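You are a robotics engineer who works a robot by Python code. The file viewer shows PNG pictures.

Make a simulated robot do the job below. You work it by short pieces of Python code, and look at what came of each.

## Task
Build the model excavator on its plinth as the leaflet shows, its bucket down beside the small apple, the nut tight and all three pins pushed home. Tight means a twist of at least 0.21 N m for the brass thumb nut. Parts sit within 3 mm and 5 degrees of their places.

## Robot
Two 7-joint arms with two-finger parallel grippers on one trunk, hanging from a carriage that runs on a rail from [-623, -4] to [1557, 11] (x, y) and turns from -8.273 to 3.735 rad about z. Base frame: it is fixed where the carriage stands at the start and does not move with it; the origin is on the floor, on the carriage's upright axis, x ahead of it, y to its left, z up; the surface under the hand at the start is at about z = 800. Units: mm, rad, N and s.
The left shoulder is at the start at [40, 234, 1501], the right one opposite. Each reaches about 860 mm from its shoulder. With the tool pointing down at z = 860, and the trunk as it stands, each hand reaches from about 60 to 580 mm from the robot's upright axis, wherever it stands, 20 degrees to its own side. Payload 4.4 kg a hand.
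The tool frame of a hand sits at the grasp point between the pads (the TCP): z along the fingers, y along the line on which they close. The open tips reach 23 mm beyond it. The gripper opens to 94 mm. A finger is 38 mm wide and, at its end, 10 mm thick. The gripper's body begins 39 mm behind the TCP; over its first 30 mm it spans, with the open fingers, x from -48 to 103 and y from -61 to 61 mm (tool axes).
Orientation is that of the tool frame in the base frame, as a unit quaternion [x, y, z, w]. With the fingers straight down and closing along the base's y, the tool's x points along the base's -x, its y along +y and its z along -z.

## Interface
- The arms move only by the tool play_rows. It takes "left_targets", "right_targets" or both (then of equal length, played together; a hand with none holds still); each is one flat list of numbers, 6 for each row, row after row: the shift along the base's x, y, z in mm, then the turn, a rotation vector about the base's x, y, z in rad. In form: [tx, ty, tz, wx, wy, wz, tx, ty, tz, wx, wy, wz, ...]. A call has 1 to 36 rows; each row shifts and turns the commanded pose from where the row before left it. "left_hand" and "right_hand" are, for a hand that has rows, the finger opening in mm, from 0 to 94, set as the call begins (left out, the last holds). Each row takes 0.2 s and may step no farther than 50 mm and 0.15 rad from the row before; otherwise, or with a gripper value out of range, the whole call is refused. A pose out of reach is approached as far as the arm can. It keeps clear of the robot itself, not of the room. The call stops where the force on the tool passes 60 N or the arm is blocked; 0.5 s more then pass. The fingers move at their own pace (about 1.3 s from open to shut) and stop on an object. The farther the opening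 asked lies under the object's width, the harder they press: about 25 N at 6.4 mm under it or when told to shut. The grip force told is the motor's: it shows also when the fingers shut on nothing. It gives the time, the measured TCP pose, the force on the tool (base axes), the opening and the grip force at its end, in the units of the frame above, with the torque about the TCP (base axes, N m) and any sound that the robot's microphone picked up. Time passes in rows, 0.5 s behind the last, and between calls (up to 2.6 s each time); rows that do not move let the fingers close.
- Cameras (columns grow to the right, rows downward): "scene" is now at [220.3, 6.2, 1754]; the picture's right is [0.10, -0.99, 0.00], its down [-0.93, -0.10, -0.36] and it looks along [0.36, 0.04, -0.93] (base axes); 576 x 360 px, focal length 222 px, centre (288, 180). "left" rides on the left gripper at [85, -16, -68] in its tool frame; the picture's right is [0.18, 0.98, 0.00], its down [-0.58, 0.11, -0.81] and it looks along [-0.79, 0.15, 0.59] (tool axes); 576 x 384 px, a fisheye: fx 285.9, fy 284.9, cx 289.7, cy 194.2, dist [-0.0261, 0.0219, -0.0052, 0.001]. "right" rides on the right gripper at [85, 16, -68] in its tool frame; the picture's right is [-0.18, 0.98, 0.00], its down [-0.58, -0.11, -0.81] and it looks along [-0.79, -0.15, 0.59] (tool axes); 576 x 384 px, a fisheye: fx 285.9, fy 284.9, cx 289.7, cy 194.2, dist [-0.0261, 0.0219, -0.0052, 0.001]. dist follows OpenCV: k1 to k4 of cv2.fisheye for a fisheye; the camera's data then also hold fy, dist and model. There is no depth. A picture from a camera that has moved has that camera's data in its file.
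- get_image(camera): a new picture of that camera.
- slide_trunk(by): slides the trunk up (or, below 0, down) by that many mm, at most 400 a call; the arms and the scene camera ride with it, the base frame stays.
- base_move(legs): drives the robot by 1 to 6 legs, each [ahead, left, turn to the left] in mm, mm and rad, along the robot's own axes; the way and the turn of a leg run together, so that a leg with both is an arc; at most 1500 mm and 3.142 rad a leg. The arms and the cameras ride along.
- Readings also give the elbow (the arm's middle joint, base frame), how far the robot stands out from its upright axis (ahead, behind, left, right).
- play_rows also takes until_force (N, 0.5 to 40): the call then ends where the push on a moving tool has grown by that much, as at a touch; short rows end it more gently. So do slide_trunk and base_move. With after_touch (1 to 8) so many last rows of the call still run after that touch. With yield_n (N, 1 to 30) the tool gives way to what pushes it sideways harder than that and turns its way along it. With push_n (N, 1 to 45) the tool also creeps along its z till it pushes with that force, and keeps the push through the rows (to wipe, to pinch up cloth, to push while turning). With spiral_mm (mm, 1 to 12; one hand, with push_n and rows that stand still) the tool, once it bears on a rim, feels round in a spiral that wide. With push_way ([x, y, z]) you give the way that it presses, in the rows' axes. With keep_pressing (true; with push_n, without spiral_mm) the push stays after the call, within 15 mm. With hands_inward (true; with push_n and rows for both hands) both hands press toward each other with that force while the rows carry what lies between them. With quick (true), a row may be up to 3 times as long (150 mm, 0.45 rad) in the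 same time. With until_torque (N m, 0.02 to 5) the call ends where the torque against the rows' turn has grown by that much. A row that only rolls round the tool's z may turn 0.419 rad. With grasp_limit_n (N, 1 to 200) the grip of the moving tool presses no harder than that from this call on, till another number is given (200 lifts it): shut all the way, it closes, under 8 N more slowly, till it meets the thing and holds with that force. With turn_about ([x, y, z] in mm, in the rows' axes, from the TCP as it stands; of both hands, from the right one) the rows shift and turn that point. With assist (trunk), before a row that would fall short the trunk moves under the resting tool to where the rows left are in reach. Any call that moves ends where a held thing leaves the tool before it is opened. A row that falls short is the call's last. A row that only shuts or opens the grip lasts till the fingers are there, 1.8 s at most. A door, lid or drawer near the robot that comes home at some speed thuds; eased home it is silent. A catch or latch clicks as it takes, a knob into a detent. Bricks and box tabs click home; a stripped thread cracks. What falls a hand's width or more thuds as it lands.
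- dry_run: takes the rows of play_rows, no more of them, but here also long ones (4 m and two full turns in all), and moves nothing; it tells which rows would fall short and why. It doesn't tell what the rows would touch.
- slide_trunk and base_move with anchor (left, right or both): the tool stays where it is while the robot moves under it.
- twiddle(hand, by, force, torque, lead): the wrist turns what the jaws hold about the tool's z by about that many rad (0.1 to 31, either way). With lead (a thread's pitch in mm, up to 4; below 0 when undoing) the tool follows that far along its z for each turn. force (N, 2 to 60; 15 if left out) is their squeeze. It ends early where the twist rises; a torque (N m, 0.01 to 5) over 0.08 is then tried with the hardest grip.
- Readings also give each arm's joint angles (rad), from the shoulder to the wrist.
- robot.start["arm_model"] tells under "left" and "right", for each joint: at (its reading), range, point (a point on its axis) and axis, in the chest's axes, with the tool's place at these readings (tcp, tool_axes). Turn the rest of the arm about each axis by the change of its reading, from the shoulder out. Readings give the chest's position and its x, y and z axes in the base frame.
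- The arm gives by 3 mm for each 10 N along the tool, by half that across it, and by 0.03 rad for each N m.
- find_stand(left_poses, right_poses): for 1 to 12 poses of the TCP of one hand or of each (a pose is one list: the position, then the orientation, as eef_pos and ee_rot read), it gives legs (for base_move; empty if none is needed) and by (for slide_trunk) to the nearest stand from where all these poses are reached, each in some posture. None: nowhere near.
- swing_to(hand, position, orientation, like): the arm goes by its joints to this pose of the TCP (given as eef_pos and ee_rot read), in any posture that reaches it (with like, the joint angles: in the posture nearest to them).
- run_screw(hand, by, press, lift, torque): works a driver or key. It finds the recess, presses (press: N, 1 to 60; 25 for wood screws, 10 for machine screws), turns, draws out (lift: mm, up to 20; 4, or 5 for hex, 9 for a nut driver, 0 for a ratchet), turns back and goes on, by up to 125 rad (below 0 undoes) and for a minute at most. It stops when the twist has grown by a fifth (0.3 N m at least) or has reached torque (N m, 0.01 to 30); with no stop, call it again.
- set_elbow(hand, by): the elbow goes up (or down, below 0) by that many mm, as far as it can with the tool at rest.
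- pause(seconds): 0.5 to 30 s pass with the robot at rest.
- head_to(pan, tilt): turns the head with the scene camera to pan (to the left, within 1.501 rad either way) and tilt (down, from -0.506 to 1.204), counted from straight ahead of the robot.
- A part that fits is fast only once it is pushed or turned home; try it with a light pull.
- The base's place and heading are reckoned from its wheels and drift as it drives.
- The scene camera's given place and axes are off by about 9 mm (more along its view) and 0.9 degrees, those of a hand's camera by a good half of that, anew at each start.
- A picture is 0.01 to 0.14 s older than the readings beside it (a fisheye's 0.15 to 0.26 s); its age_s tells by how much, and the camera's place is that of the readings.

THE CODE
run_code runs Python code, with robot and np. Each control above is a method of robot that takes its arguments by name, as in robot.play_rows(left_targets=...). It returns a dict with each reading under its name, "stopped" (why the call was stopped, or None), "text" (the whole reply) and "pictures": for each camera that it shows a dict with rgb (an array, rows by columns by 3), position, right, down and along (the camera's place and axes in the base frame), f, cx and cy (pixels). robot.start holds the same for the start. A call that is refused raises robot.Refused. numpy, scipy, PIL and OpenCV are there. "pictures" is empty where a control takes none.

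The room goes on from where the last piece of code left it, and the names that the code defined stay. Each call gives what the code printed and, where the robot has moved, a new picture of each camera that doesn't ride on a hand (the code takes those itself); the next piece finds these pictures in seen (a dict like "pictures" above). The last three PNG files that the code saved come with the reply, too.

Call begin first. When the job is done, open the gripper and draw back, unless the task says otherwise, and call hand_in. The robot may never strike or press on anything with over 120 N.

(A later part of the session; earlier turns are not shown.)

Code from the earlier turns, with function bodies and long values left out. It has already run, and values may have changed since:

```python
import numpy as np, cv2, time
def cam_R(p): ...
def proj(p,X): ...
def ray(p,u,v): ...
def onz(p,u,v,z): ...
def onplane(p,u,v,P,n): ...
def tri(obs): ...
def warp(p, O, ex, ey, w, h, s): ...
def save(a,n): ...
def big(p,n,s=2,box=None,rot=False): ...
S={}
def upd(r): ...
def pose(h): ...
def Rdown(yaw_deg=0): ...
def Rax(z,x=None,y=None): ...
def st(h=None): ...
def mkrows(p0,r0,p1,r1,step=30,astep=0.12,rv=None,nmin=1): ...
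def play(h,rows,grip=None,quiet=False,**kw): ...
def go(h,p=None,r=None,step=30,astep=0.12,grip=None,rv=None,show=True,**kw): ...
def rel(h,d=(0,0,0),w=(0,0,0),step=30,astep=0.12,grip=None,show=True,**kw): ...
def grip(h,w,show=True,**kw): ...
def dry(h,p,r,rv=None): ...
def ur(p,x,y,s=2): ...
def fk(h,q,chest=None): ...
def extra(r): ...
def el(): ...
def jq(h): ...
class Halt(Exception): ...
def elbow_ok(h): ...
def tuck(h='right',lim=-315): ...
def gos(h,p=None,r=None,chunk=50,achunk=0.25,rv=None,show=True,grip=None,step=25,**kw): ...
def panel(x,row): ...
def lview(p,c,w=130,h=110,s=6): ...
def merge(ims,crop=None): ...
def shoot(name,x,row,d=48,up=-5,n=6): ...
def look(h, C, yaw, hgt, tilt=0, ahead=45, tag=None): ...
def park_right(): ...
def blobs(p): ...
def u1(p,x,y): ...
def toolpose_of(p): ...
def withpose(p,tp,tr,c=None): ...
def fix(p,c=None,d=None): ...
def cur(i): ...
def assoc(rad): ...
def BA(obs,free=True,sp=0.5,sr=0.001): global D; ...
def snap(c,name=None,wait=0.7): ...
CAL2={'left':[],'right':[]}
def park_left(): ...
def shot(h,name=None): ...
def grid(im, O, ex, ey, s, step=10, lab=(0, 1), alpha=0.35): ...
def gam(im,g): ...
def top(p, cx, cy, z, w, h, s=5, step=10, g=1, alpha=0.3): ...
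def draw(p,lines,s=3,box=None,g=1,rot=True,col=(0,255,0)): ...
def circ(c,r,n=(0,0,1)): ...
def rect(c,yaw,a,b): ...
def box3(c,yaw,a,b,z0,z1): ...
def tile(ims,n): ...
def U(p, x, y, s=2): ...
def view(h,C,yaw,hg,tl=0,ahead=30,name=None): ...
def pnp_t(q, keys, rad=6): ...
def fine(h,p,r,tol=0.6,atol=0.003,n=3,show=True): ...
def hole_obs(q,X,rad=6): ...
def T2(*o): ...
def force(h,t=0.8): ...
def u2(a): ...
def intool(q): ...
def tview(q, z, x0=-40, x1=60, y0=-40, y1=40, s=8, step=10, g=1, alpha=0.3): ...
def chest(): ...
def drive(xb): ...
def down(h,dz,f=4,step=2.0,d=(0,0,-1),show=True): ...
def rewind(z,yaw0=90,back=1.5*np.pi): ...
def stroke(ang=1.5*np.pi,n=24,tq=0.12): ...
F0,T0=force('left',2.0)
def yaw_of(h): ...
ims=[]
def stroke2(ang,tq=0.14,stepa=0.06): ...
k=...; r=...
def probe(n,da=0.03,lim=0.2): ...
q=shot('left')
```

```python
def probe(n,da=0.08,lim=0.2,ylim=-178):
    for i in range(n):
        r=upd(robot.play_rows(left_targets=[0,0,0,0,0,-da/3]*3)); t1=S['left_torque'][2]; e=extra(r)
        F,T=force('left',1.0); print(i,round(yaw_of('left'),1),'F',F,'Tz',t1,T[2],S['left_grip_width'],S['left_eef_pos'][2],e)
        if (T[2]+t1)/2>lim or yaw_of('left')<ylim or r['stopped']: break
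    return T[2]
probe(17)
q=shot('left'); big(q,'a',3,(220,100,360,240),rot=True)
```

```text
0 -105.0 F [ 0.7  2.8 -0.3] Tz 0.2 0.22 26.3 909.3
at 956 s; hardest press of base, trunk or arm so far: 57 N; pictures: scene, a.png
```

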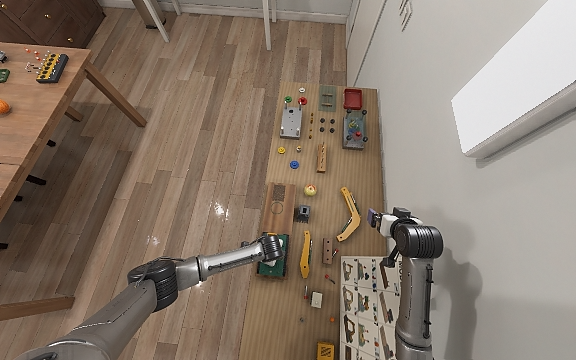

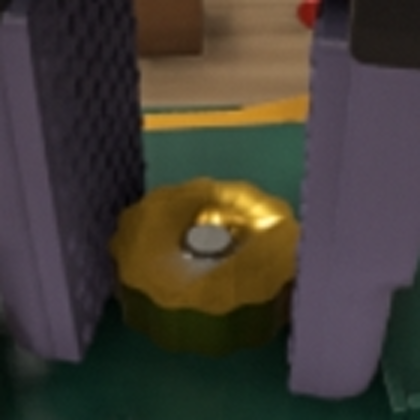

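```python
def tavg(h,n=6):
    Fs=[];Ts=[]
    for i in range(n):
        F,T=force(h,0.6); Fs.append(F); Ts.append(T)
    return np.mean(Fs,0),np.mean(Ts,0),np.std(Ts,0)
print(tavg('left'))
for i in range(8):
    r=upd(robot.play_rows(left_targets=[0,0,0,0,0,-0.01]*2)); e=extra(r)
    F,T,sd=tavg('left',4); print(i,round(yaw_of('left'),1),F,T,S['left_grip_width'],e)
    if T[2]>0.29: break
q=shot('left'); big(q,'a',3,(220,100,360,240),rot=True)
```

```text
(array([ 0.517,  2.567, -0.033]), array([-0.01 , -0.003,  0.19 ]), array([0.008, 0.011, 0.014]))
0 -107.0 [-0.4    3.45   0.025] [-0.08   0.045  0.1  ] 26.3 
1 -108.0 [-2.725  0.275 -0.075] [-0.04   0.042  0.045] 26.3 
2 -109.0 [ 0.125 -0.325  0.275] [-0.07   0.22   0.065] 26.3 
3 -110.0 [ 0.025 -0.075 -0.175] [-0.028  0.033  0.052] 26.3 
4 -111.3 [0.025 0.475 0.5  ] [-0.07   0.013  0.045] 26.3 
5 -112.3 [-0.275  0.9   -0.55 ] [-0.182 -0.003  0.05 ] 26.3 
6 -113.3 [-2.825 -0.225  0.65 ] [-0.03   0.028  0.062] 26.3 
7 -114.3 [-1.75 -0.15  0.5 ] [-0.025  0.24   0.043] 26.3
at 984 s; hardest press of base, trunk or arm so far: 57 N; pictures: scene, a.png
```

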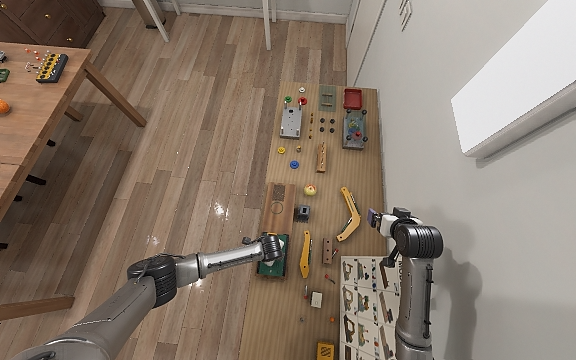

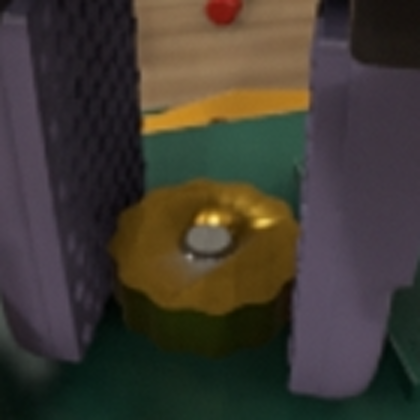

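```python
grip('left',35,show=False)
rel('left',[0,0,30],step=7,show=False)
qs=[]
for yaw in (-90,0,90):
    gos('left',None,Rdown(yaw),show=False,rv=[0,0,np.radians(yaw-yaw_of('left'))])
    qs.append(shot('left'))
save(tile([top(q,490,62,895.5,44,44,10,5,g=0.7) for q in qs],3),'a')
save(tile([draw(q,[circ([490.2,62.5,881.5],13.5),circ([490.2,62.5,895.5],13.5)],7,g=0.7) for q in qs],3),'b')
```

```text
at 1002 s; hardest press of base, trunk or arm so far: 57 N; pictures: scene, a.png, b.png
```

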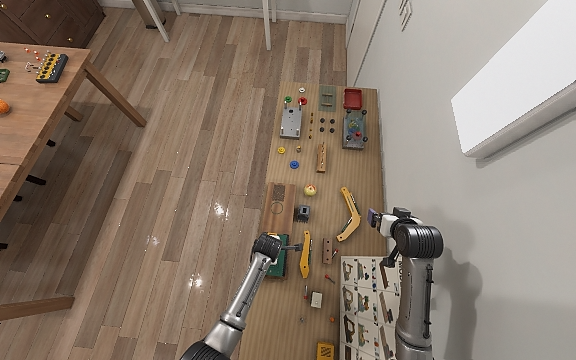

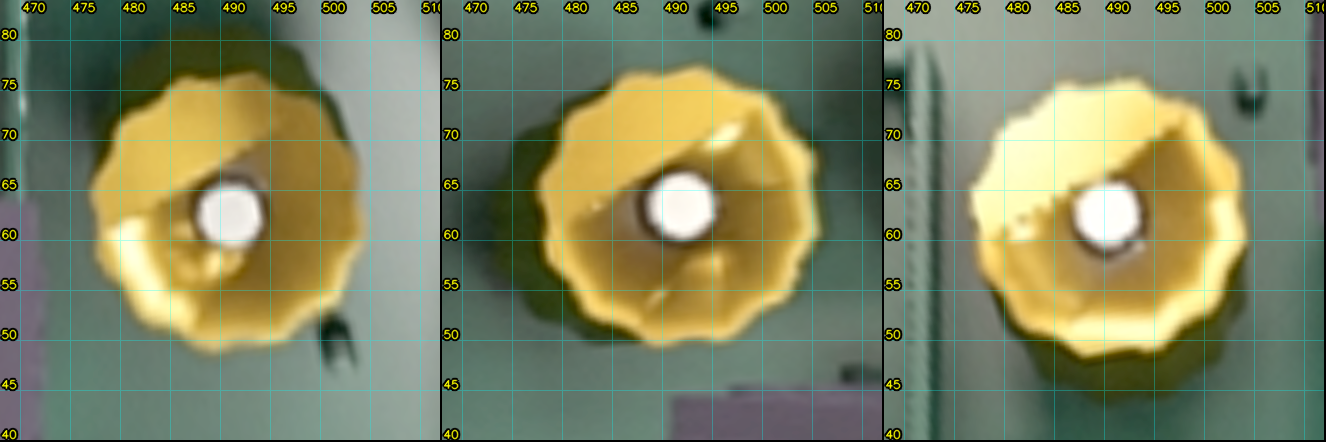

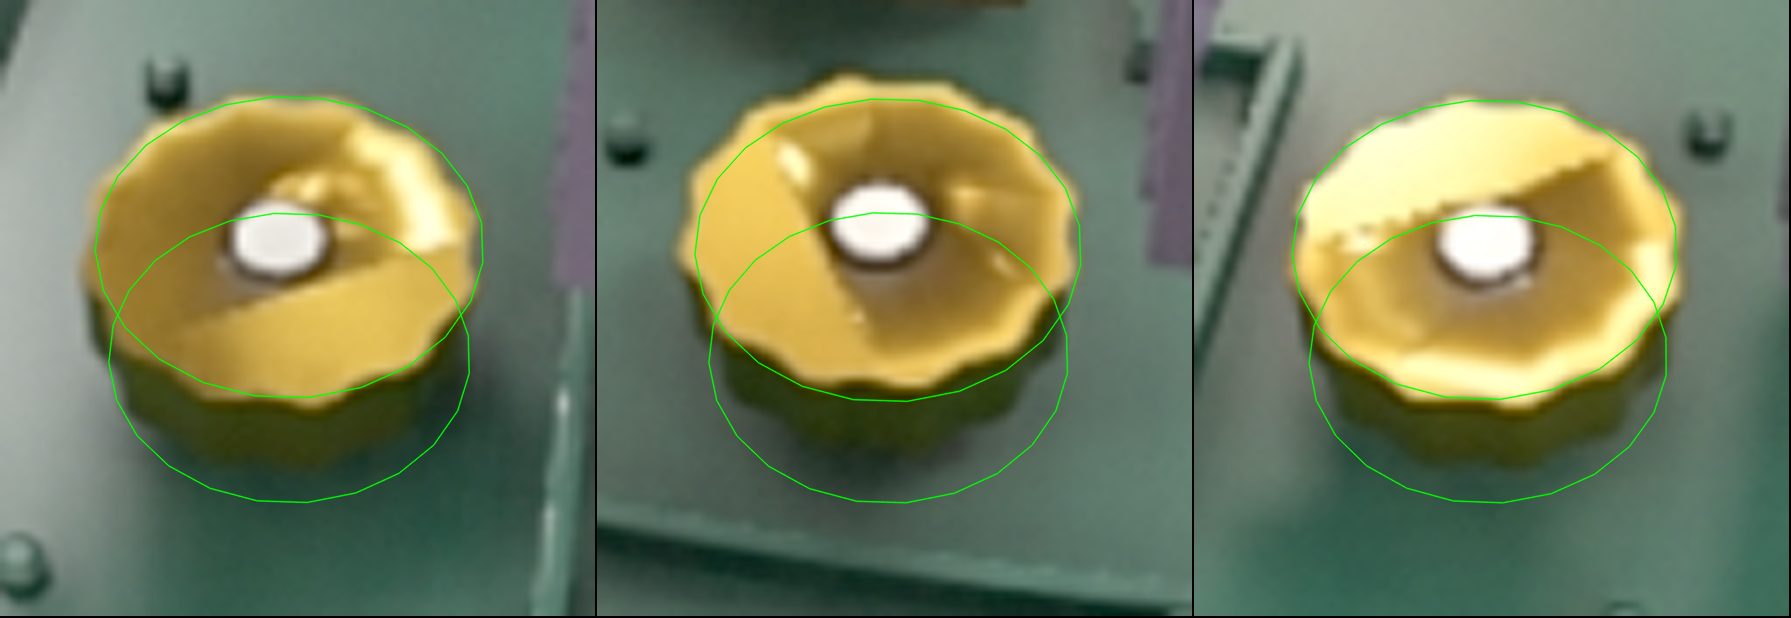

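```python
print([k[:70] for k in S if not k.startswith(('left_','right_','stopped in row'))])
LOG=[]
def upd(r):
    for k,v in r.items():
        if k not in ('pictures','text'): S[k]=v
    for l in r.get('text','').split('\n'):
        if any(w in l.lower() for w in ('sound','heard','click','crack','thud','micro','leant')): print('  !!',l); LOG.append((S.get('time'),l))
    return r
# nut on the table, from the calibration views
ims=[]
for i in (0,4,9,14):
    q=fix(CAL2['right'][i]); ims.append(top(q,272,-24,812.5,40,40,8,5,g=0.7))
for i in (0,2,7,9):
    q=fix(CAL2['right'][i]); ims.append(draw(q,[circ([272.3,-24.5,800],13.5),circ([272.3,-24.5,812.5],13.5)],5,g=0.7))
save(tile(ims,4),'a')
```

```text
['stopped', 'time', 'trunk travel left (down, up)', 'robot x, y, heading', 'stands out', 'chest position', 'chest axes', 'head pan, tilt', 'arm_model', "left joints allow a turn about the tool's z of", "right joints allow a turn about the tool's z of", 'taken', 'the right forearm leant on something, up to 63 N', 'hardest press of base, trunk or arm so far', 'stops so far', 'right hand out of reach, approached as far as the arm can', 'cut short', 'left hand out of reach, approached as far as the arm can']
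at 1002 s; hardest press of base, trunk or arm so far: 57 N; pictures: a.png
```

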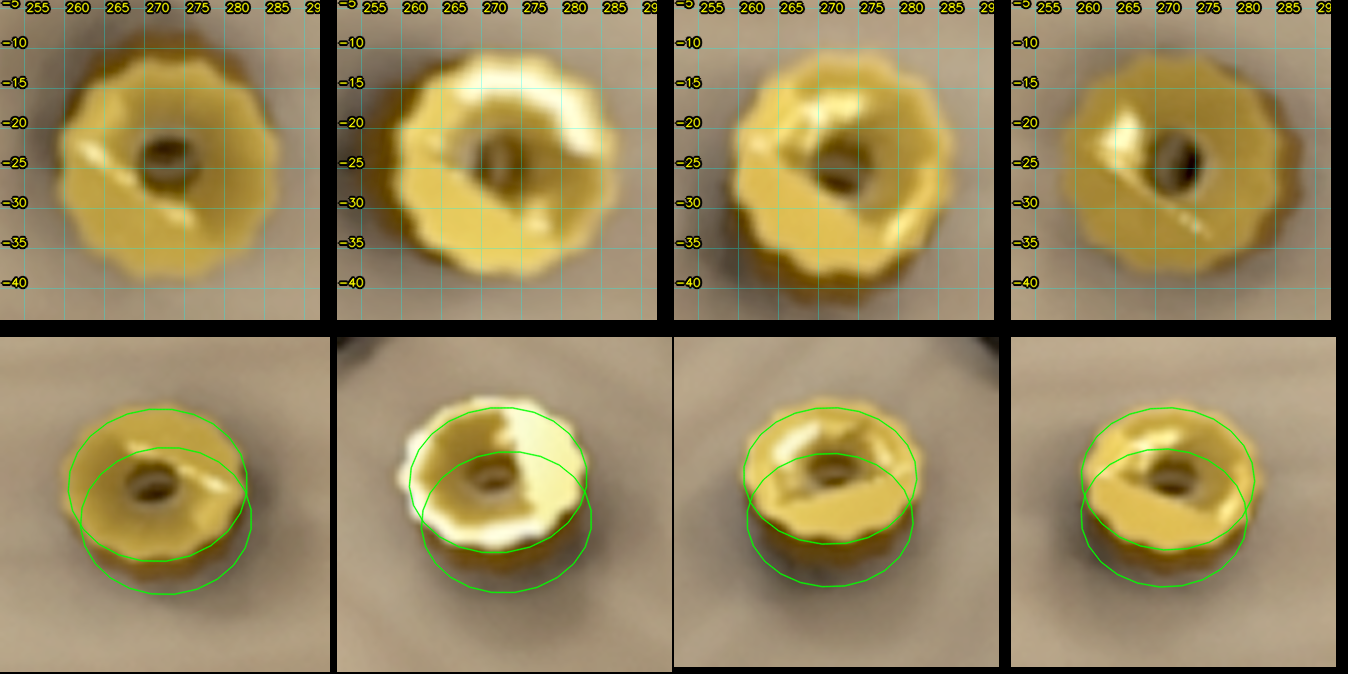

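```python
NC=np.array([490.4,62.7])
grip('left',35,show=False,grasp_limit_n=12)
fine('left',[NC[0],NC[1],922] if False else pose('left')[0],Rdown(90),n=0,show=False)
go('left',[NC[0],NC[1],922],Rdown(90),show=False)
fine('left',[NC[0],NC[1],922],Rdown(90),n=1)
down('left',10,f=3,step=2.5,show=False)
q=fine('left',[NC[0],NC[1],912],Rdown(90),n=2)
grip('left',0)
ims=[big(shot('left'),None,3,(220,100,360,240),rot=True)]
def stroke(ang=1.5*np.pi,n=24,tq=0.12):
    r=upd(robot.play_rows(left_targets=[0,0,-ang/n/(2*np.pi),0,0,-ang/n]*n,until_torque=tq)); t1=S['left_torque']
    F,T=force('left')
    print('stroke','STOP' if r['stopped'] else '',extra(r) if not r['stopped'] else '',round(yaw_of('left')),S['left_eef_pos'],'F',F,'T',t1,T,'w',S['left_grip_width'])
    return r
for i in range(9):
    r=stroke(np.pi/6,10,0.2)
    if r['stopped']: break
ims.append(big(shot('left'),None,3,(220,100,360,240),rot=True)); save(tile(ims,2),'a')
```

```text
fine 1 off [1.2 1.  0.3] [-0.8 -0.1 -3.4] F [-0.4, 0.4, 0.1]
  fine 2 off [-0.6 -1.  -0.7] [-2.  -0.   5.1] F [0.4, 0.8, -0.3]
L p [489.3  63.7 911.5] x [ 0.006 -1.     0.001] z [ 0.001 -0.001 -1.   ] F [0.8, 0.1, -0.3] T [-0.03, 0.08, -0.01] w 27.0 g 11.2
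stroke   60 [489.3, 63.6, 911.4] F [ 2.9  0.2 -0.1] T [-0.02, 0.01, 0.05] [0.08 0.02 0.01] w 26.7
stroke   30 [489.3, 63.5, 911.3] F [-0.3  0.  -0.7] T [0.07, 0.01, 0.01] [0.   0.01 0.02] w 26.7
stroke   0 [489.4, 63.5, 911.2] F [-1.1  0.   0.1] T [0.05, 0.02, 0.03] [ 0.02 -0.01  0.03] w 26.7
stroke   -30 [489.4, 63.4, 911.1] F [0.7 0.4 0.3] T [0.01, -0.07, 0.04] [ 0.02 -0.02  0.05] w 26.7
stroke   -60 [489.4, 63.4, 911.0] F [ 0.4 -0.9 -0.4] T [0.0, 0.03, 0.11] [ 0.04 -0.02  0.01] w 26.7
stroke   -89 [489.5, 62.1, 911.5] F [ 1.8  0.  -0.5] T [-0.01, 0.03, 0.14] [-0.01  0.03  0.07] w 26.6
stroke   -119 [489.6, 61.2, 911.8] F [ 0.2 -0.7  0.9] T [0.0, -0.03, 0.17] [-0.01  0.07  0.08] w 26.8
stroke   -150 [489.3, 62.6, 910.6] F [-0.2 -0.4 -0.5] T [-0.01, -0.03, 0.23] [-0.02  0.02  0.07] w 26.8
stroke   -180 [489.6, 62.7, 910.6] F [-1.   0.1  1.1] T [0.01, -0.02, 0.09] [0.01 0.01 0.06] w 27.6
at 1042 s; hardest press of base, trunk or arm so far: 57 N; pictures: scene, a.png
```

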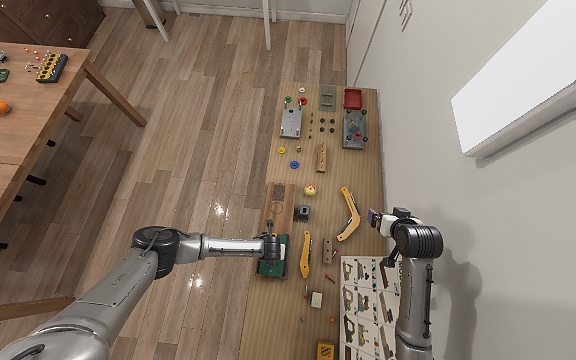

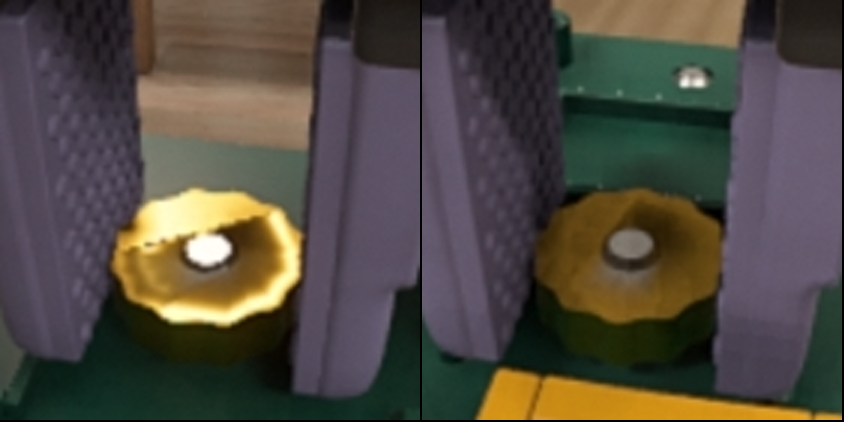

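```python
grip('left',35,show=False,grasp_limit_n=200)
q=rewind(911); print(q['tp'],S['left_grip_width'],S['left_gripper_force'])
F0,T0,_=tavg('left',4); print('zero',F0,T0)
ims=[big(q,None,3,(220,100,360,240),rot=True)]
for i in range(8):
    r=stroke(np.pi/12,5,0.36)
    t=r['left_torque'][2]
    if r['stopped'] or t>0.29: break
ims.append(big(shot('left'),None,3,(220,100,360,240),rot=True)); save(tile(ims,2),'a')
```

```text
[491.214  62.097 910.96 ] 26.8 25.4
zero [-1.075 -0.325 -0.225] [ 0.     0.053 -0.003]
stroke   75 [491.1, 61.9, 910.7] F [-1.   0.4  3.2] T [0.02, 0.02, 0.23] [0.   0.04 0.08] w 26.4
stroke   61 [491.2, 61.9, 910.6] F [-0.3 -0.1  0.7] T [0.03, -0.04, 0.22] [-0.02 -0.01  0.07] w 26.4
stroke   45 [491.2, 61.8, 910.6] F [-0.1 -0.2 -0.2] T [0.04, 0.0, 0.24] [-0.01 -0.03  0.07] w 26.4
stroke   30 [491.1, 61.7, 910.5] F [ 0.4  0.4 -0.1] T [-0.03, 0.02, 0.28] [-0.02 -0.06  0.11] w 26.5
stroke   16 [491.3, 61.7, 910.5] F [-1.7  0.5  1. ] T [0.01, 0.0, 0.32] [-0.04  0.    0.14] w 26.5
at 1072 s; hardest press of base, trunk or arm so far: 57 N; pictures: scene, a.png
```

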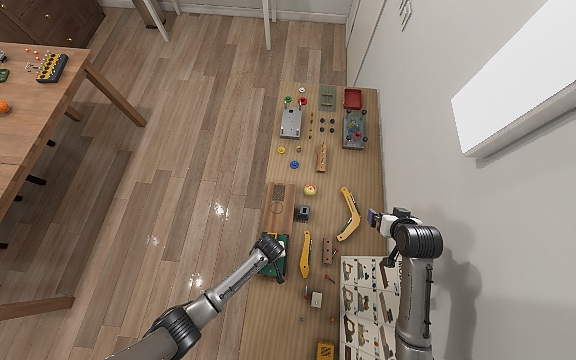

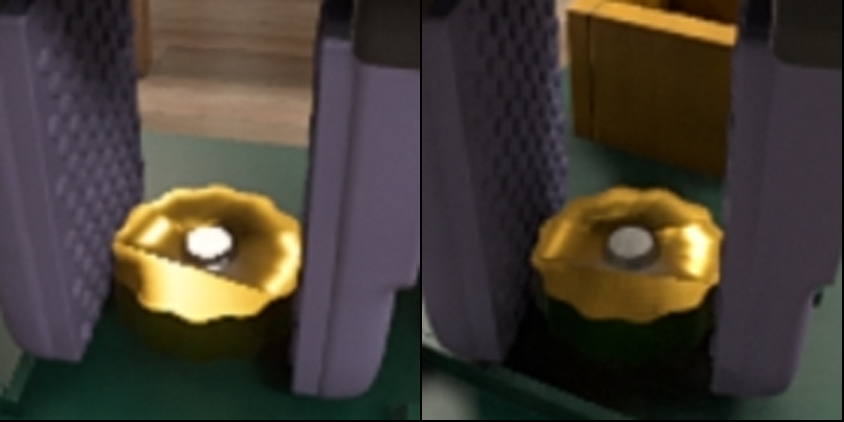

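```python
grip('left',34,show=False)
rel('left',[0,0,70],step=12,show=False)
grip('left',94,show=False)
gos('left',[480,40,990],Rdown(-45),show=False)
drive(-90)
gos('left',[60,-20,970],Rdown(-90))
e1=shot('left'); big(e1,'a',2,rot=True)
e2=view('left',[10,-120,810],-120,140,10,ahead=50); big(e2,'b',2,rot=True); jq('left'); el()
```

```text
elbows L [14.9, 310.4, 1208.4] R [-73.8, -309.0, 1203.9] chest [-86.6, -1.8, 1571.7] base [-88.8, -3.8, -0.002]
L p [ 59.4 -21.3 969.1] x [ 0.003  1.    -0.001] z [-0.001 -0.001 -1.   ] F [0.0, 0.2, 0.2] T [0.0, -0.01, 0.07] w 94.0 g 0.0
   elbows L [3.7, 293.2, 1203.3] R [-73.8, -309.0, 1203.9] chest [-87.2, -1.8, 1572.1] base [-93.0, 0.3, 0.0]
   q left [0.192, -0.03, -1.663, 1.374, 0.12, -1.545, -0.457]
   elbows L [21.2, 190.4, 1205.6] R [-73.8, -309.0, 1203.9] chest [-87.2, -1.9, 1572.1] base [-93.0, 0.3, 0.0]
at 1090 s; hardest press of base, trunk or arm so far: 57 N; pictures: scene, a.png, b.png
```

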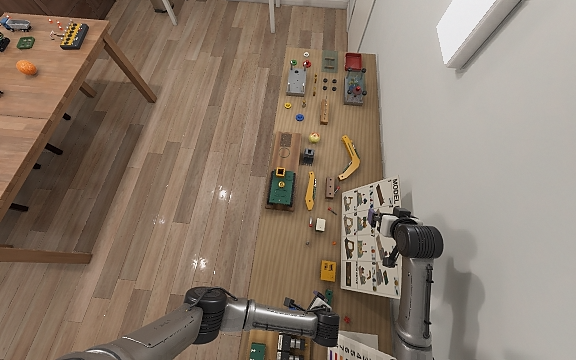

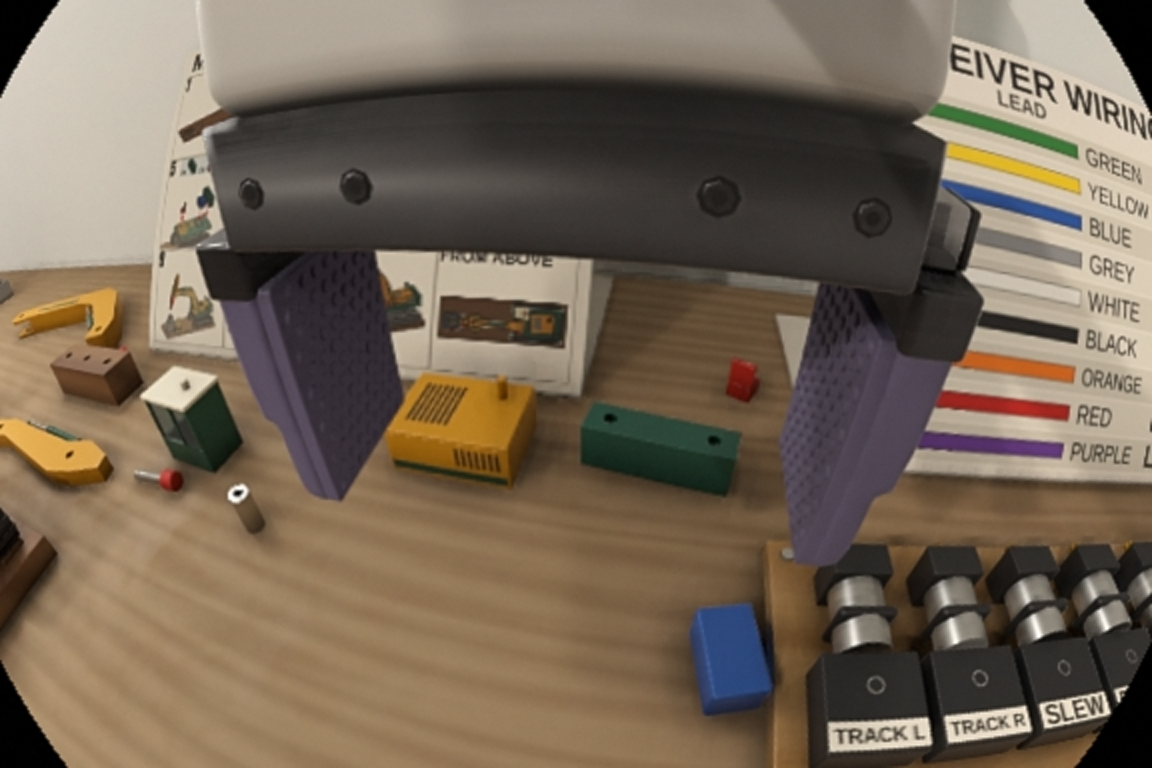

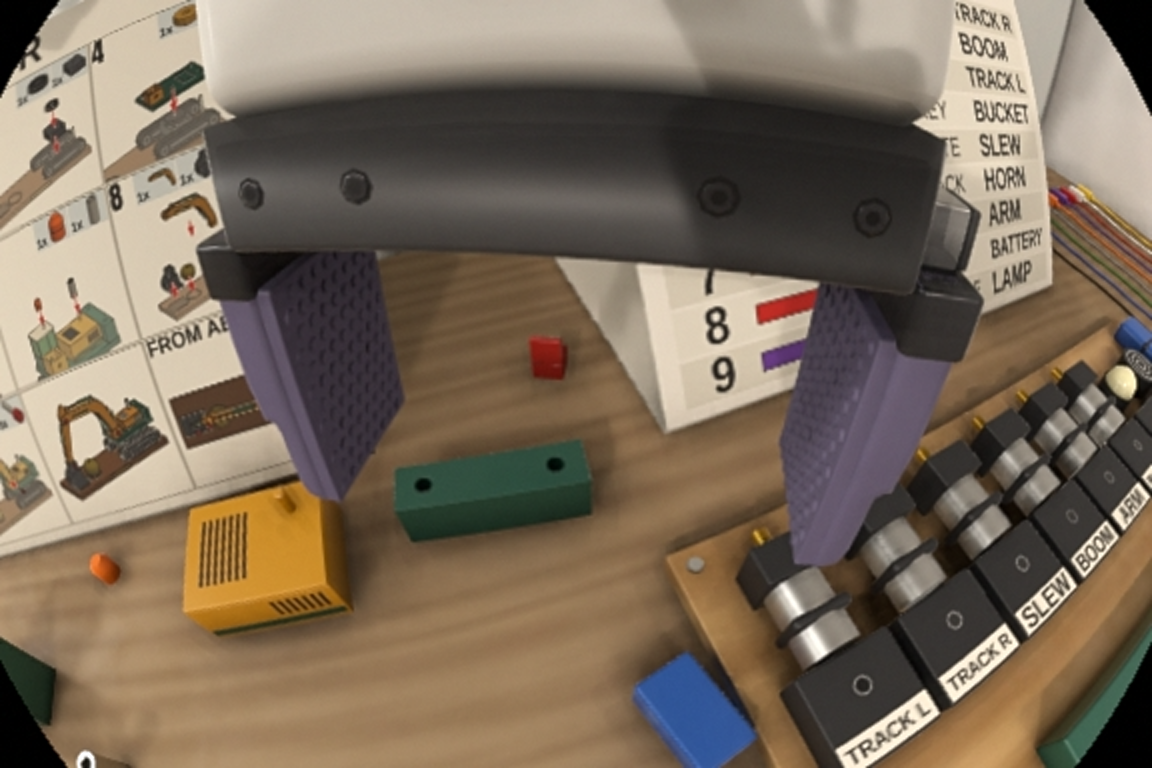

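```python
print('cw h1',T2(U(e1,610,417),U(e2,423,484)))
print('cw h2',T2(U(e1,713,439),U(e2,555,464)))
print('card corner',onz(*U(e2,667,433),800), onz(*U(e2,1052,284),800))
print('card base',onz(*U(e1,777,314),800))
print('board corner',T2(U(e1,764,541),U(e2,666,556)))
print('motor corner',T2(U(e1,821,657),U(e2,783,692)))
print('motor2',T2(U(e1,876,684),U(e2,863,684)))
print('seat',T2(U(e1,742,378),U(e2,547,358)))
print('blue',T2(U(e1,731,660),U(e2,697,712)))
e3=view('left',[-22,-42,820],-90,95,15,ahead=15)
e4=view('left',[-22,-42,820],-175,105,5,ahead=20)
save(tile([top(q,-25,-42,820,90,90,7,10,g=0.8) for q in (e3,e4)],2),'a')
```

```text
cw h1 [  67.5 -181.1  831.9    0.3]
cw h2 [   9.5  -170.3   832.8     0.14]
card corner [ -57.73  -190.297  800.   ] [-485.213 -193.603  800.   ]
card base [ -58.738 -385.894  800.   ]
board corner [ -21.7  -120.1   811.1     0.68]
motor corner [-34.   -41.7  833.1    2.91]
motor2 [-59.2  -28.6  835.     0.24]
seat [ -12.2  -247.1   821.9     0.91]
blue [ -4.9 -51.8 808.4   0.3]
at 1100 s; hardest press of base, trunk or arm so far: 57 N; pictures: scene, a.png
```

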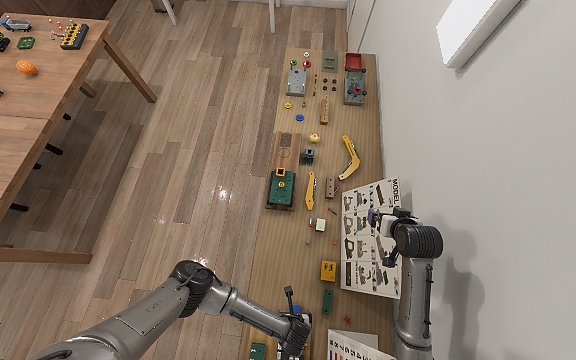

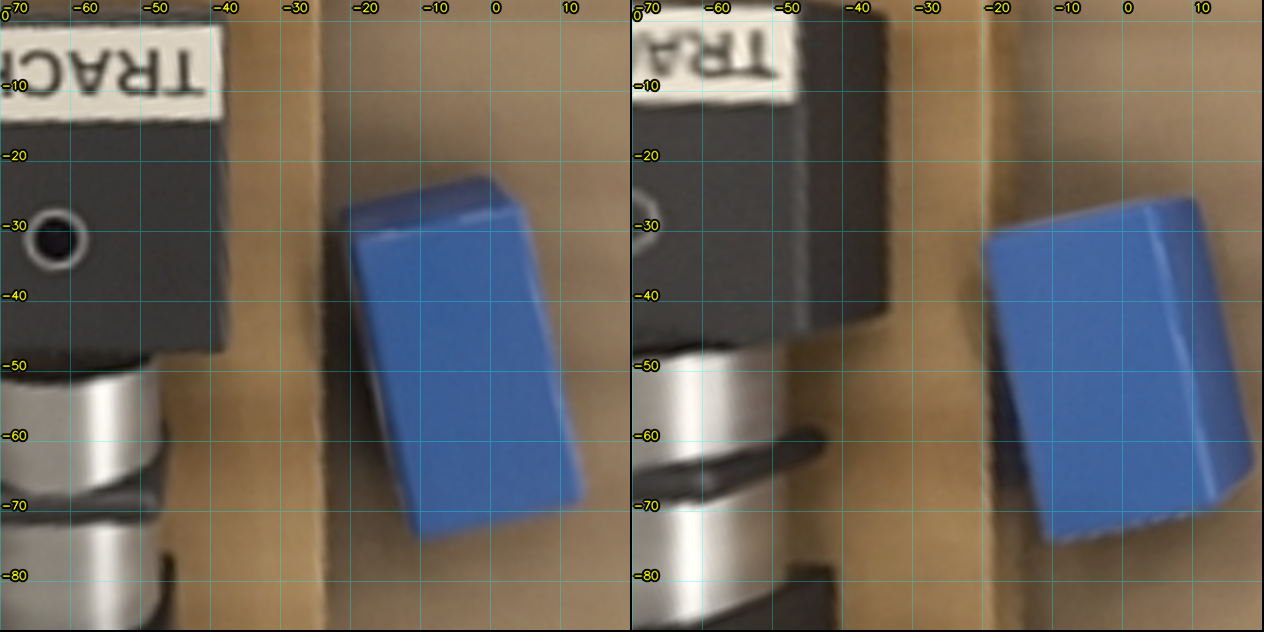

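```python
ye=11.6; G=np.array([-3,-50,0])+9*u2(ye)
gos('left',G+[0,0,865],Rdown(ye-180),grip=58,show=False)
q=fine('left',G+[0,0,865],Rdown(ye-180),n=1)
down('left',34,f=4,step=4)
q0=fine('left',G+[0,0,830.5],Rdown(ye-180),n=1); zg=q0['tp'][2]
grip('left',0)
rel('left',[0,0,25],step=5)
q2=shot('left')
save(tview(q2,zg-820,-35,25,-30,30,10,5,0.8),'a')
gos('left',[40,-20,975],show=False)
gos('left',[150,62,985],Rdown(-180),show=False)
drive(205)
gos('left',[462.2,62.5,945],Rdown(-180),show=False)
q=fine('left',[462.2,62.5,945],Rdown(-180),n=1); jq('left')
big(q,'b',2,rot=True); save(top(q,460,62,885.5,80,70,10,5,g=0.7),'c')
```

```text
fine 1 off [ 0.3 -0.8 -1.5] [-4.5  2.9 -0.2] F [-0.1, 0.8, -0.6]
  down free [7.6, -48.5, 830.7] F [-0.1  0.2  0.5] T [-0.01 -0.02  0.  ] w 58.1  
  fine 1 off [-2.  -0.5  0.2] [ 4.7 -5.8 -0.2] F [-0.4, 0.0, 0.2]
L p [  3.6 -49.2 830.8] x [0.98  0.201 0.006] z [ 0.006  0.005 -1.   ] F [-0.6, -0.9, -0.6] T [-0.01, 0.01, -0.01] w 44.1 g 24.9
L p [  5.7 -48.9 855.8] x [0.98  0.201 0.006] z [ 0.006  0.005 -1.   ] F [0.2, 0.4, -0.4] T [0.0, 0.02, 0.01] w 44.1 g 24.9
   elbows L [460.6, 360.1, 1290.7] R [218.4, -302.9, 1202.4] chest [204.6, 2.5, 1573.0] base [201.4, 1.1, 0.009]
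  fine 1 off [ 0.2 -0.1 -0.4] [ 2.9  5.1 -2.1] F [-0.4, -0.3, 0.0]
   q left [0.672, 0.349, -1.909, 1.557, 0.606, -1.086, -1.522]
at 1122 s; hardest press of base, trunk or arm so far: 57 N; pictures: scene, a.png, b.png, c.png
```

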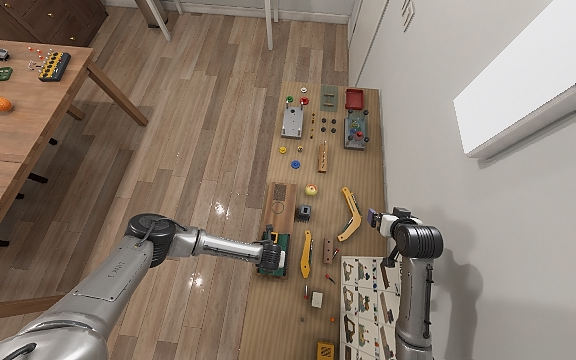

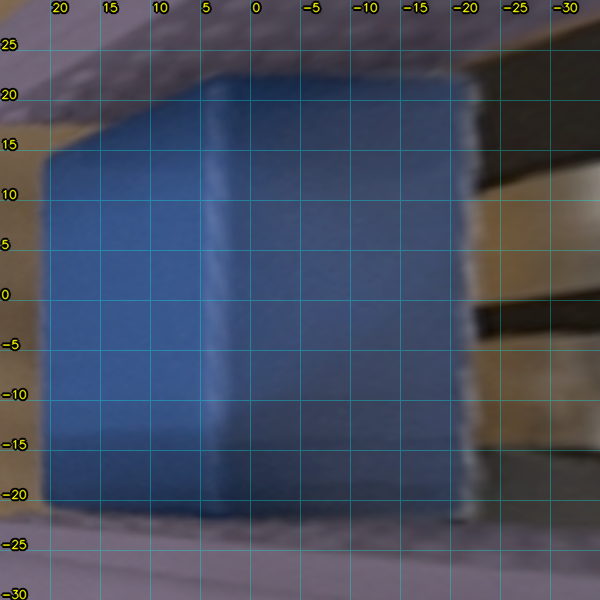

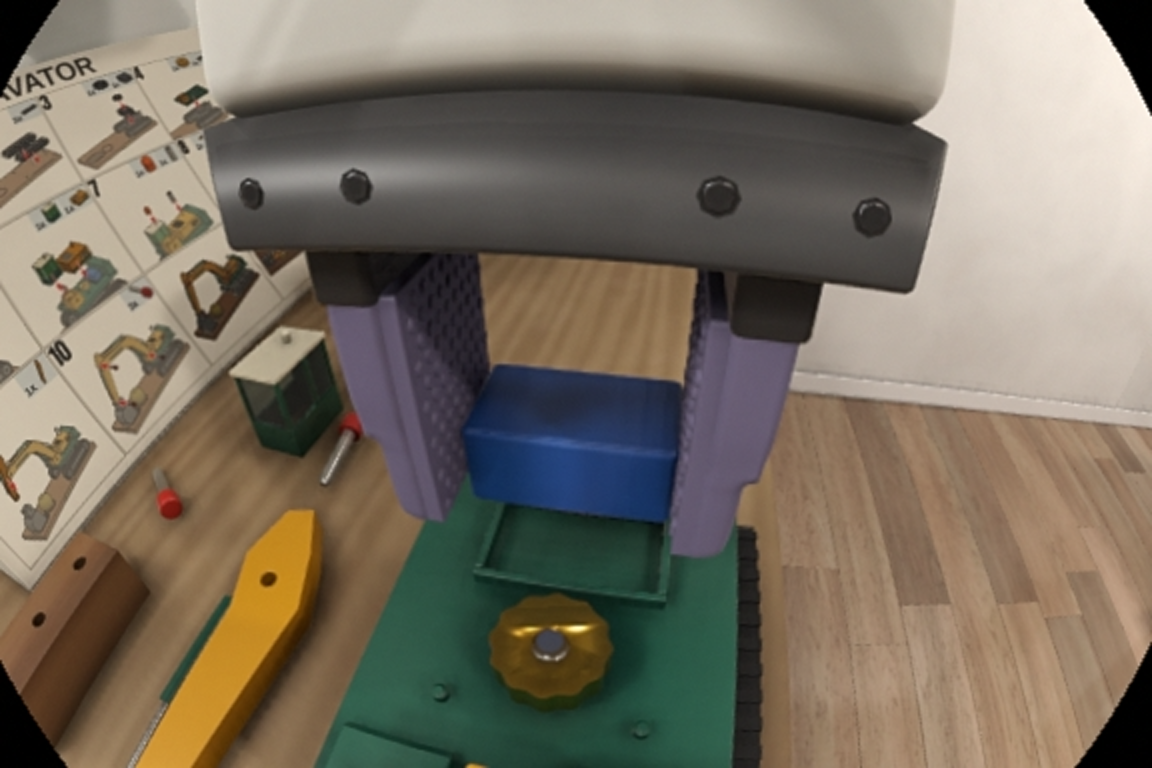

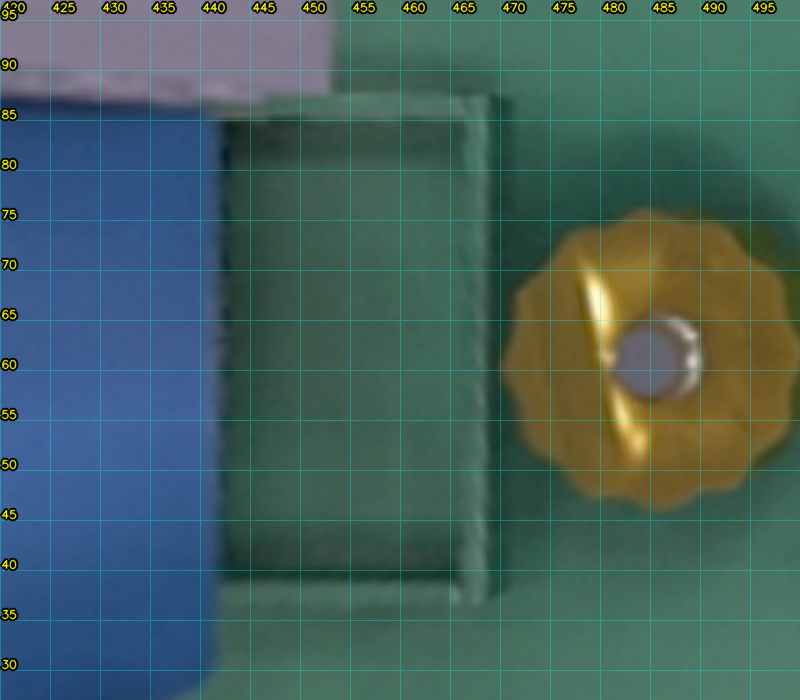

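```python
go('left',[462.0,62.3,920],Rdown(-180),step=8,show=False,until_force=3)
q=fine('left',[462.0,62.3,920],Rdown(-180),n=2)
s=down('left',11,f=3,step=0.8)
q=shot('left'); print(q['tp']); big(q,'b',3,(170,60,420,260),rot=True)
```

```text
fine 2 off [-1.1  0.1  0.5] [ 3.9 -3.7  6.5] F [0.6, 0.3, -1.0]
  down STOP [461.8, 60.5, 915.5] F [-0.1  0.4  0.2] T [ 0.02  0.02 -0.03] w 44.1  
[461.354  61.258 916.135]
at 1130 s; hardest press of base, trunk or arm so far: 57 N; pictures: scene, b.png
```

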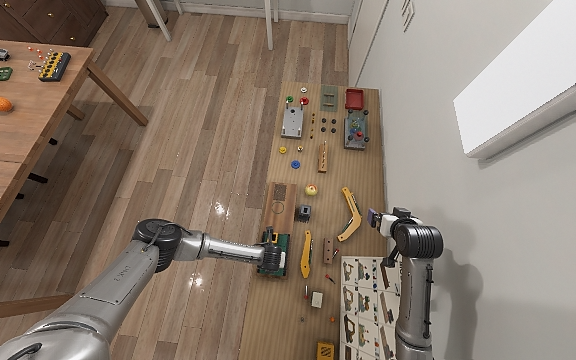

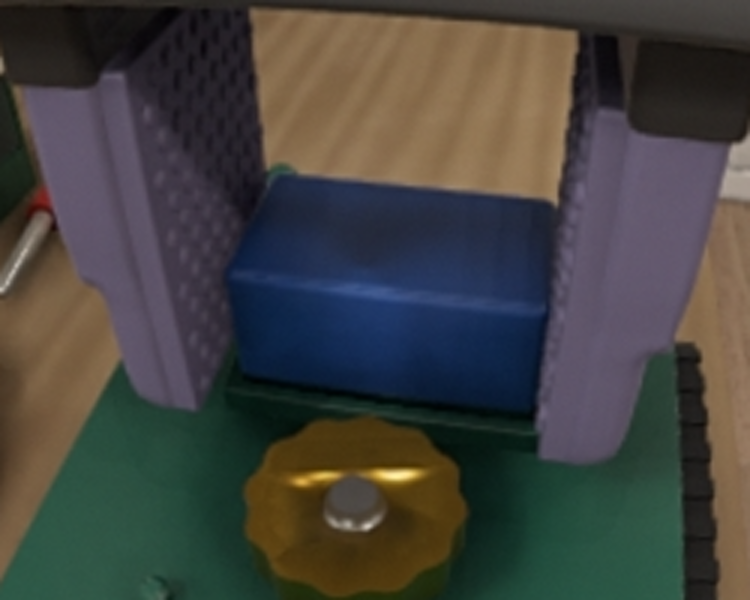

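```python
save(top(q,460,62,885.5,40,70,14,2,g=0.5,alpha=0.2),'c')
```

```text
at 1130 s; hardest press of base, trunk or arm so far: 57 N; pictures: c.png
```

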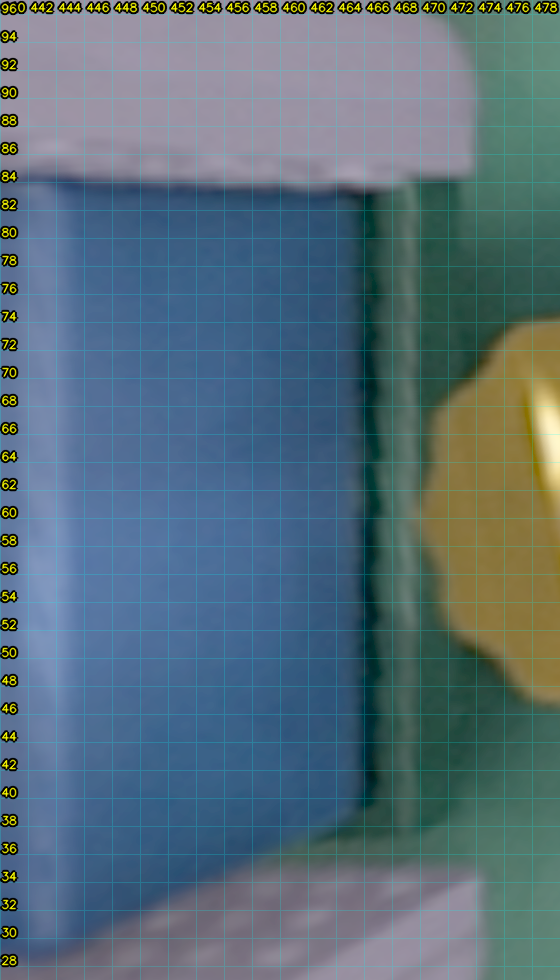

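```python
rel('left',[0,0,1.5],show=False); rel('left',[0.8,1.3,0],[0,0,-0.004],show=False)
s=down('left',8,f=3,step=0.7)
q=shot('left'); print(q['tp']); save(top(q,460,62,885.5,40,70,9,2,g=0.5,alpha=0.2),'c')
```

```text
down STOP [461.9, 63.2, 916.4] F [ 0.  -0.6 -0.1] T [-0.01  0.01 -0.01] w 44.1  
[461.61   63.521 916.802]
at 1134 s; hardest press of base, trunk or arm so far: 57 N; pictures: scene, c.png
```

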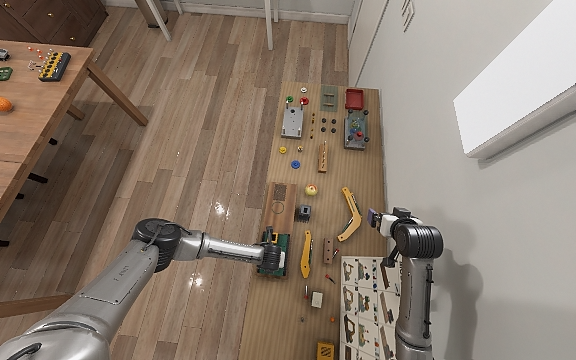

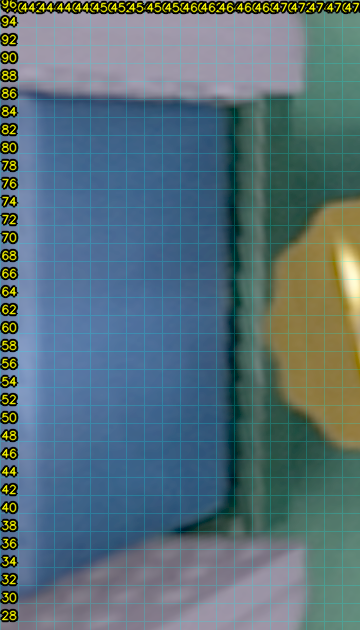

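```python
def tavg(h,n=6):
    Fs=[];Ts=[]
    for i in range(n):
        F,T=force(h,0.6); Fs.append(F); Ts.append(T)
    return np.mean(Fs,0),np.mean(Ts,0),np.std(Ts,0)
rel('left',[0,0,1.0],show=False); Fa,Ta,_=tavg('left',6)
rel('left',[0,0,-3.0],step=1,show=True); Fb,Tb,_=tavg('left',6)
print(Fb-Fa,Tb-Ta,'contact xy from TCP',np.array([-(Tb-Ta)[1],(Tb-Ta)[0]])/(Fb-Fa)[2]*1000)
q=shot('left'); print(q['tp']); big(q,'b',4,(200,80,400,240),rot=True)
```

```text
L p [462.9  63.5 916.8] x [1. 0. 0.] z [ 0.     0.004 -1.   ] F [-2.0, 1.2, 7.1] T [0.02, 0.0, 0.01] w 44.1 g 25.0
[-1.     0.683  7.017] [0.048 0.    0.01 ] contact xy from TCP [-0.     6.888]
[462.42   63.423 916.989]
at 1143 s; hardest press of base, trunk or arm so far: 57 N; pictures: scene, b.png
```

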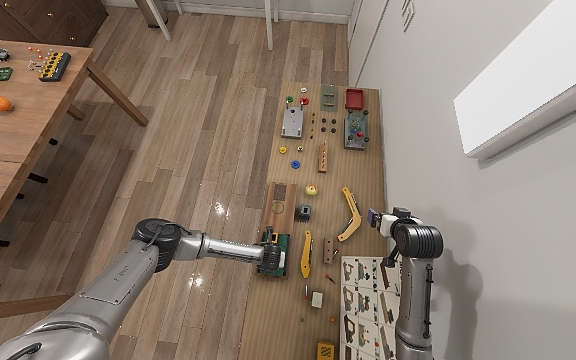

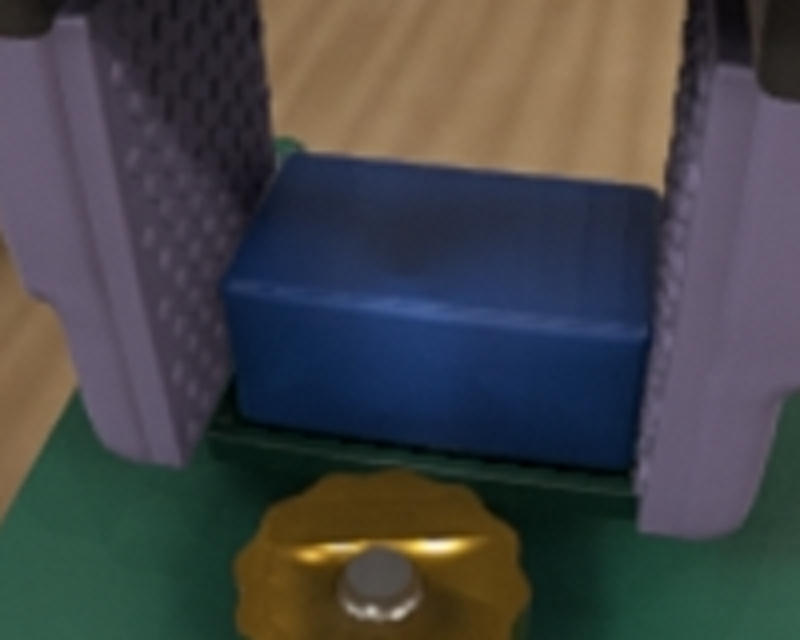

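```python
rel('left',[0,0,3.5],show=False); rel('left',[-1.3,-0.6,0],show=False)
s=down('left',9,f=3,step=0.7)
q=shot('left'); print(q['tp']); save(top(q,460,62,885.5,40,70,9,5,g=0.5,alpha=0.2),'c')
```

```text
down STOP [460.3, 62.0, 916.5] F [ 0.  -0.3  0.1] T [-0.02  0.01  0.  ] w 44.1  
[459.779  61.993 916.996]
at 1147 s; hardest press of base, trunk or arm so far: 57 N; pictures: scene, c.png
```

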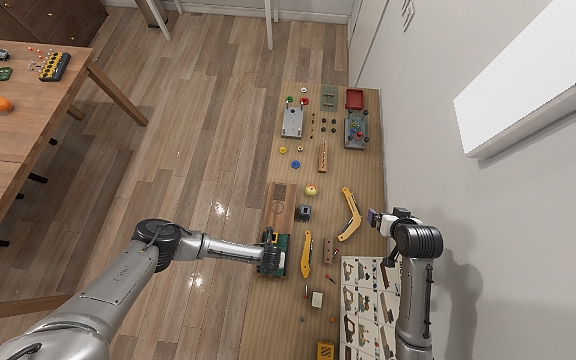

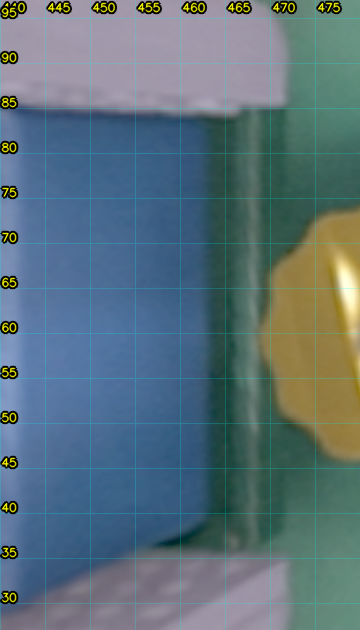

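```python
rel('left',[0,0,1.0],show=False); rel('left',[1.3,0.4,0],show=False)
r=upd(robot.play_rows(left_targets=[0]*6*2,push_n=6,spiral_mm=3)); print(r['stopped'],extra(r)); st('left')
q=shot('left'); print(q['tp']); save(top(q,460,62,885.5,40,70,9,5,g=0.5,alpha=0.2),'c')
```

```text
stopped in row 2 (left hand): it sank and bears again, or is held from two sides; the commanded pose is now the measured one the left tool went since the first touch: [-1.4, 0.1, -4.5] | stopped in row 2 (left hand): it sank and bears again, or is held from two sides; the commanded pose is now the measured one
L p [461.1  62.8 912.9] x [ 1.    -0.002  0.016] z [ 0.016 -0.004 -1.   ] F [3.5, -2.3, -1.0] T [-0.07, -0.11, -0.01] w 44.1 g 25.1
[460.04   62.988 912.505]
at 1157 s; hardest press of base, trunk or arm so far: 57 N; pictures: scene, c.png
```

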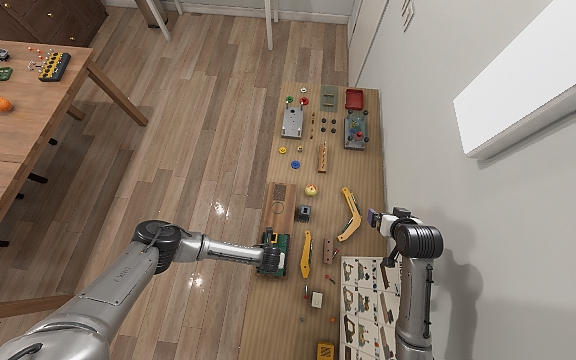

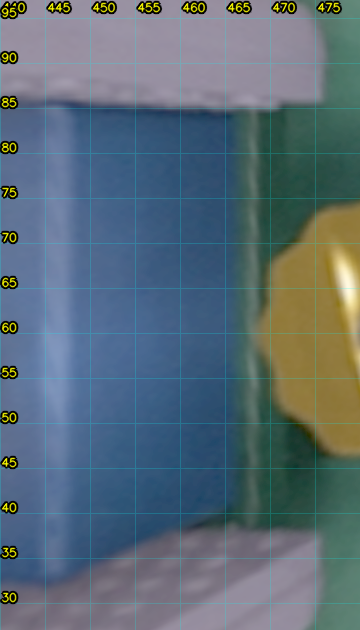

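```python
rel('left',[0.6,-0.4,0],show=False)
grip('left',56)
rel('left',[0,0,60],step=12,show=False)
qe=shot('left')
gos('left',[470,150,1020],Rdown(-90),show=False)
park_left()
drive(-190)
gos('right',[170,-170,1100],Rdown(0),show=False)
gos('right',[120,-130,1000],Rdown(-90)); jq('right')
c1=view('right',[38,-176,832],-100,90,0,ahead=35); el()
big(c1,'a',2,rot=True)
save(tile([top(c1,38,-176,832,110,60,8,5,g=0.7),top(qe,455,62,901.5,60,60,8,5,g=0.7)],2),'b')
```

```text
L p [461.3  63.  912.2] x [ 1.    -0.002  0.012] z [ 0.012 -0.002 -1.   ] F [-0.5, -0.6, -0.4] T [0.0, 0.01, -0.03] w 56.5 g 0.1
L p [ 538.6  330.9 1053.7] x [-1.     0.004 -0.002] z [ 0.002 -0.002 -1.   ] F [0.1, 0.1, -0.1] T [0.01, -0.03, -0.02] w 56.5 g 0.2
   elbows L [320.5, 533.3, 1350.9] R [217.6, -305.7, 1204.4] chest [204.8, 2.0, 1570.3] base [202.6, 5.4, 0.002]
   elbows L [-64.7, 526.9, 1350.6] R [-172.6, -308.0, 1204.8] chest [-185.1, -0.9, 1570.1] base [-186.3, -5.4, -0.003]
R p [ 120.9 -130.3 1001. ] x [0.003 1.    0.001] z [-0.004  0.001 -1.   ] F [0.6, 0.1, 0.8] T [-0.01, 0.0, -0.02] w 94.2 g 0.0
   elbows L [-64.3, 526.2, 1352.1] R [-200.4, -163.8, 1207.0] chest [-186.4, -0.7, 1570.2] base [-187.0, 1.3, -0.003]
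   q right [-0.232, -0.175, -0.129, 1.745, -0.199, -1.536, 1.663]
   elbows L [-64.3, 526.2, 1352.1] R [-255.0, -167.5, 1216.7] chest [-186.3, -0.7, 1570.1] base [-187.0, 1.3, -0.003]
at 1192 s; hardest press of base, trunk or arm so far: 57 N; pictures: scene, a.png, b.png
```

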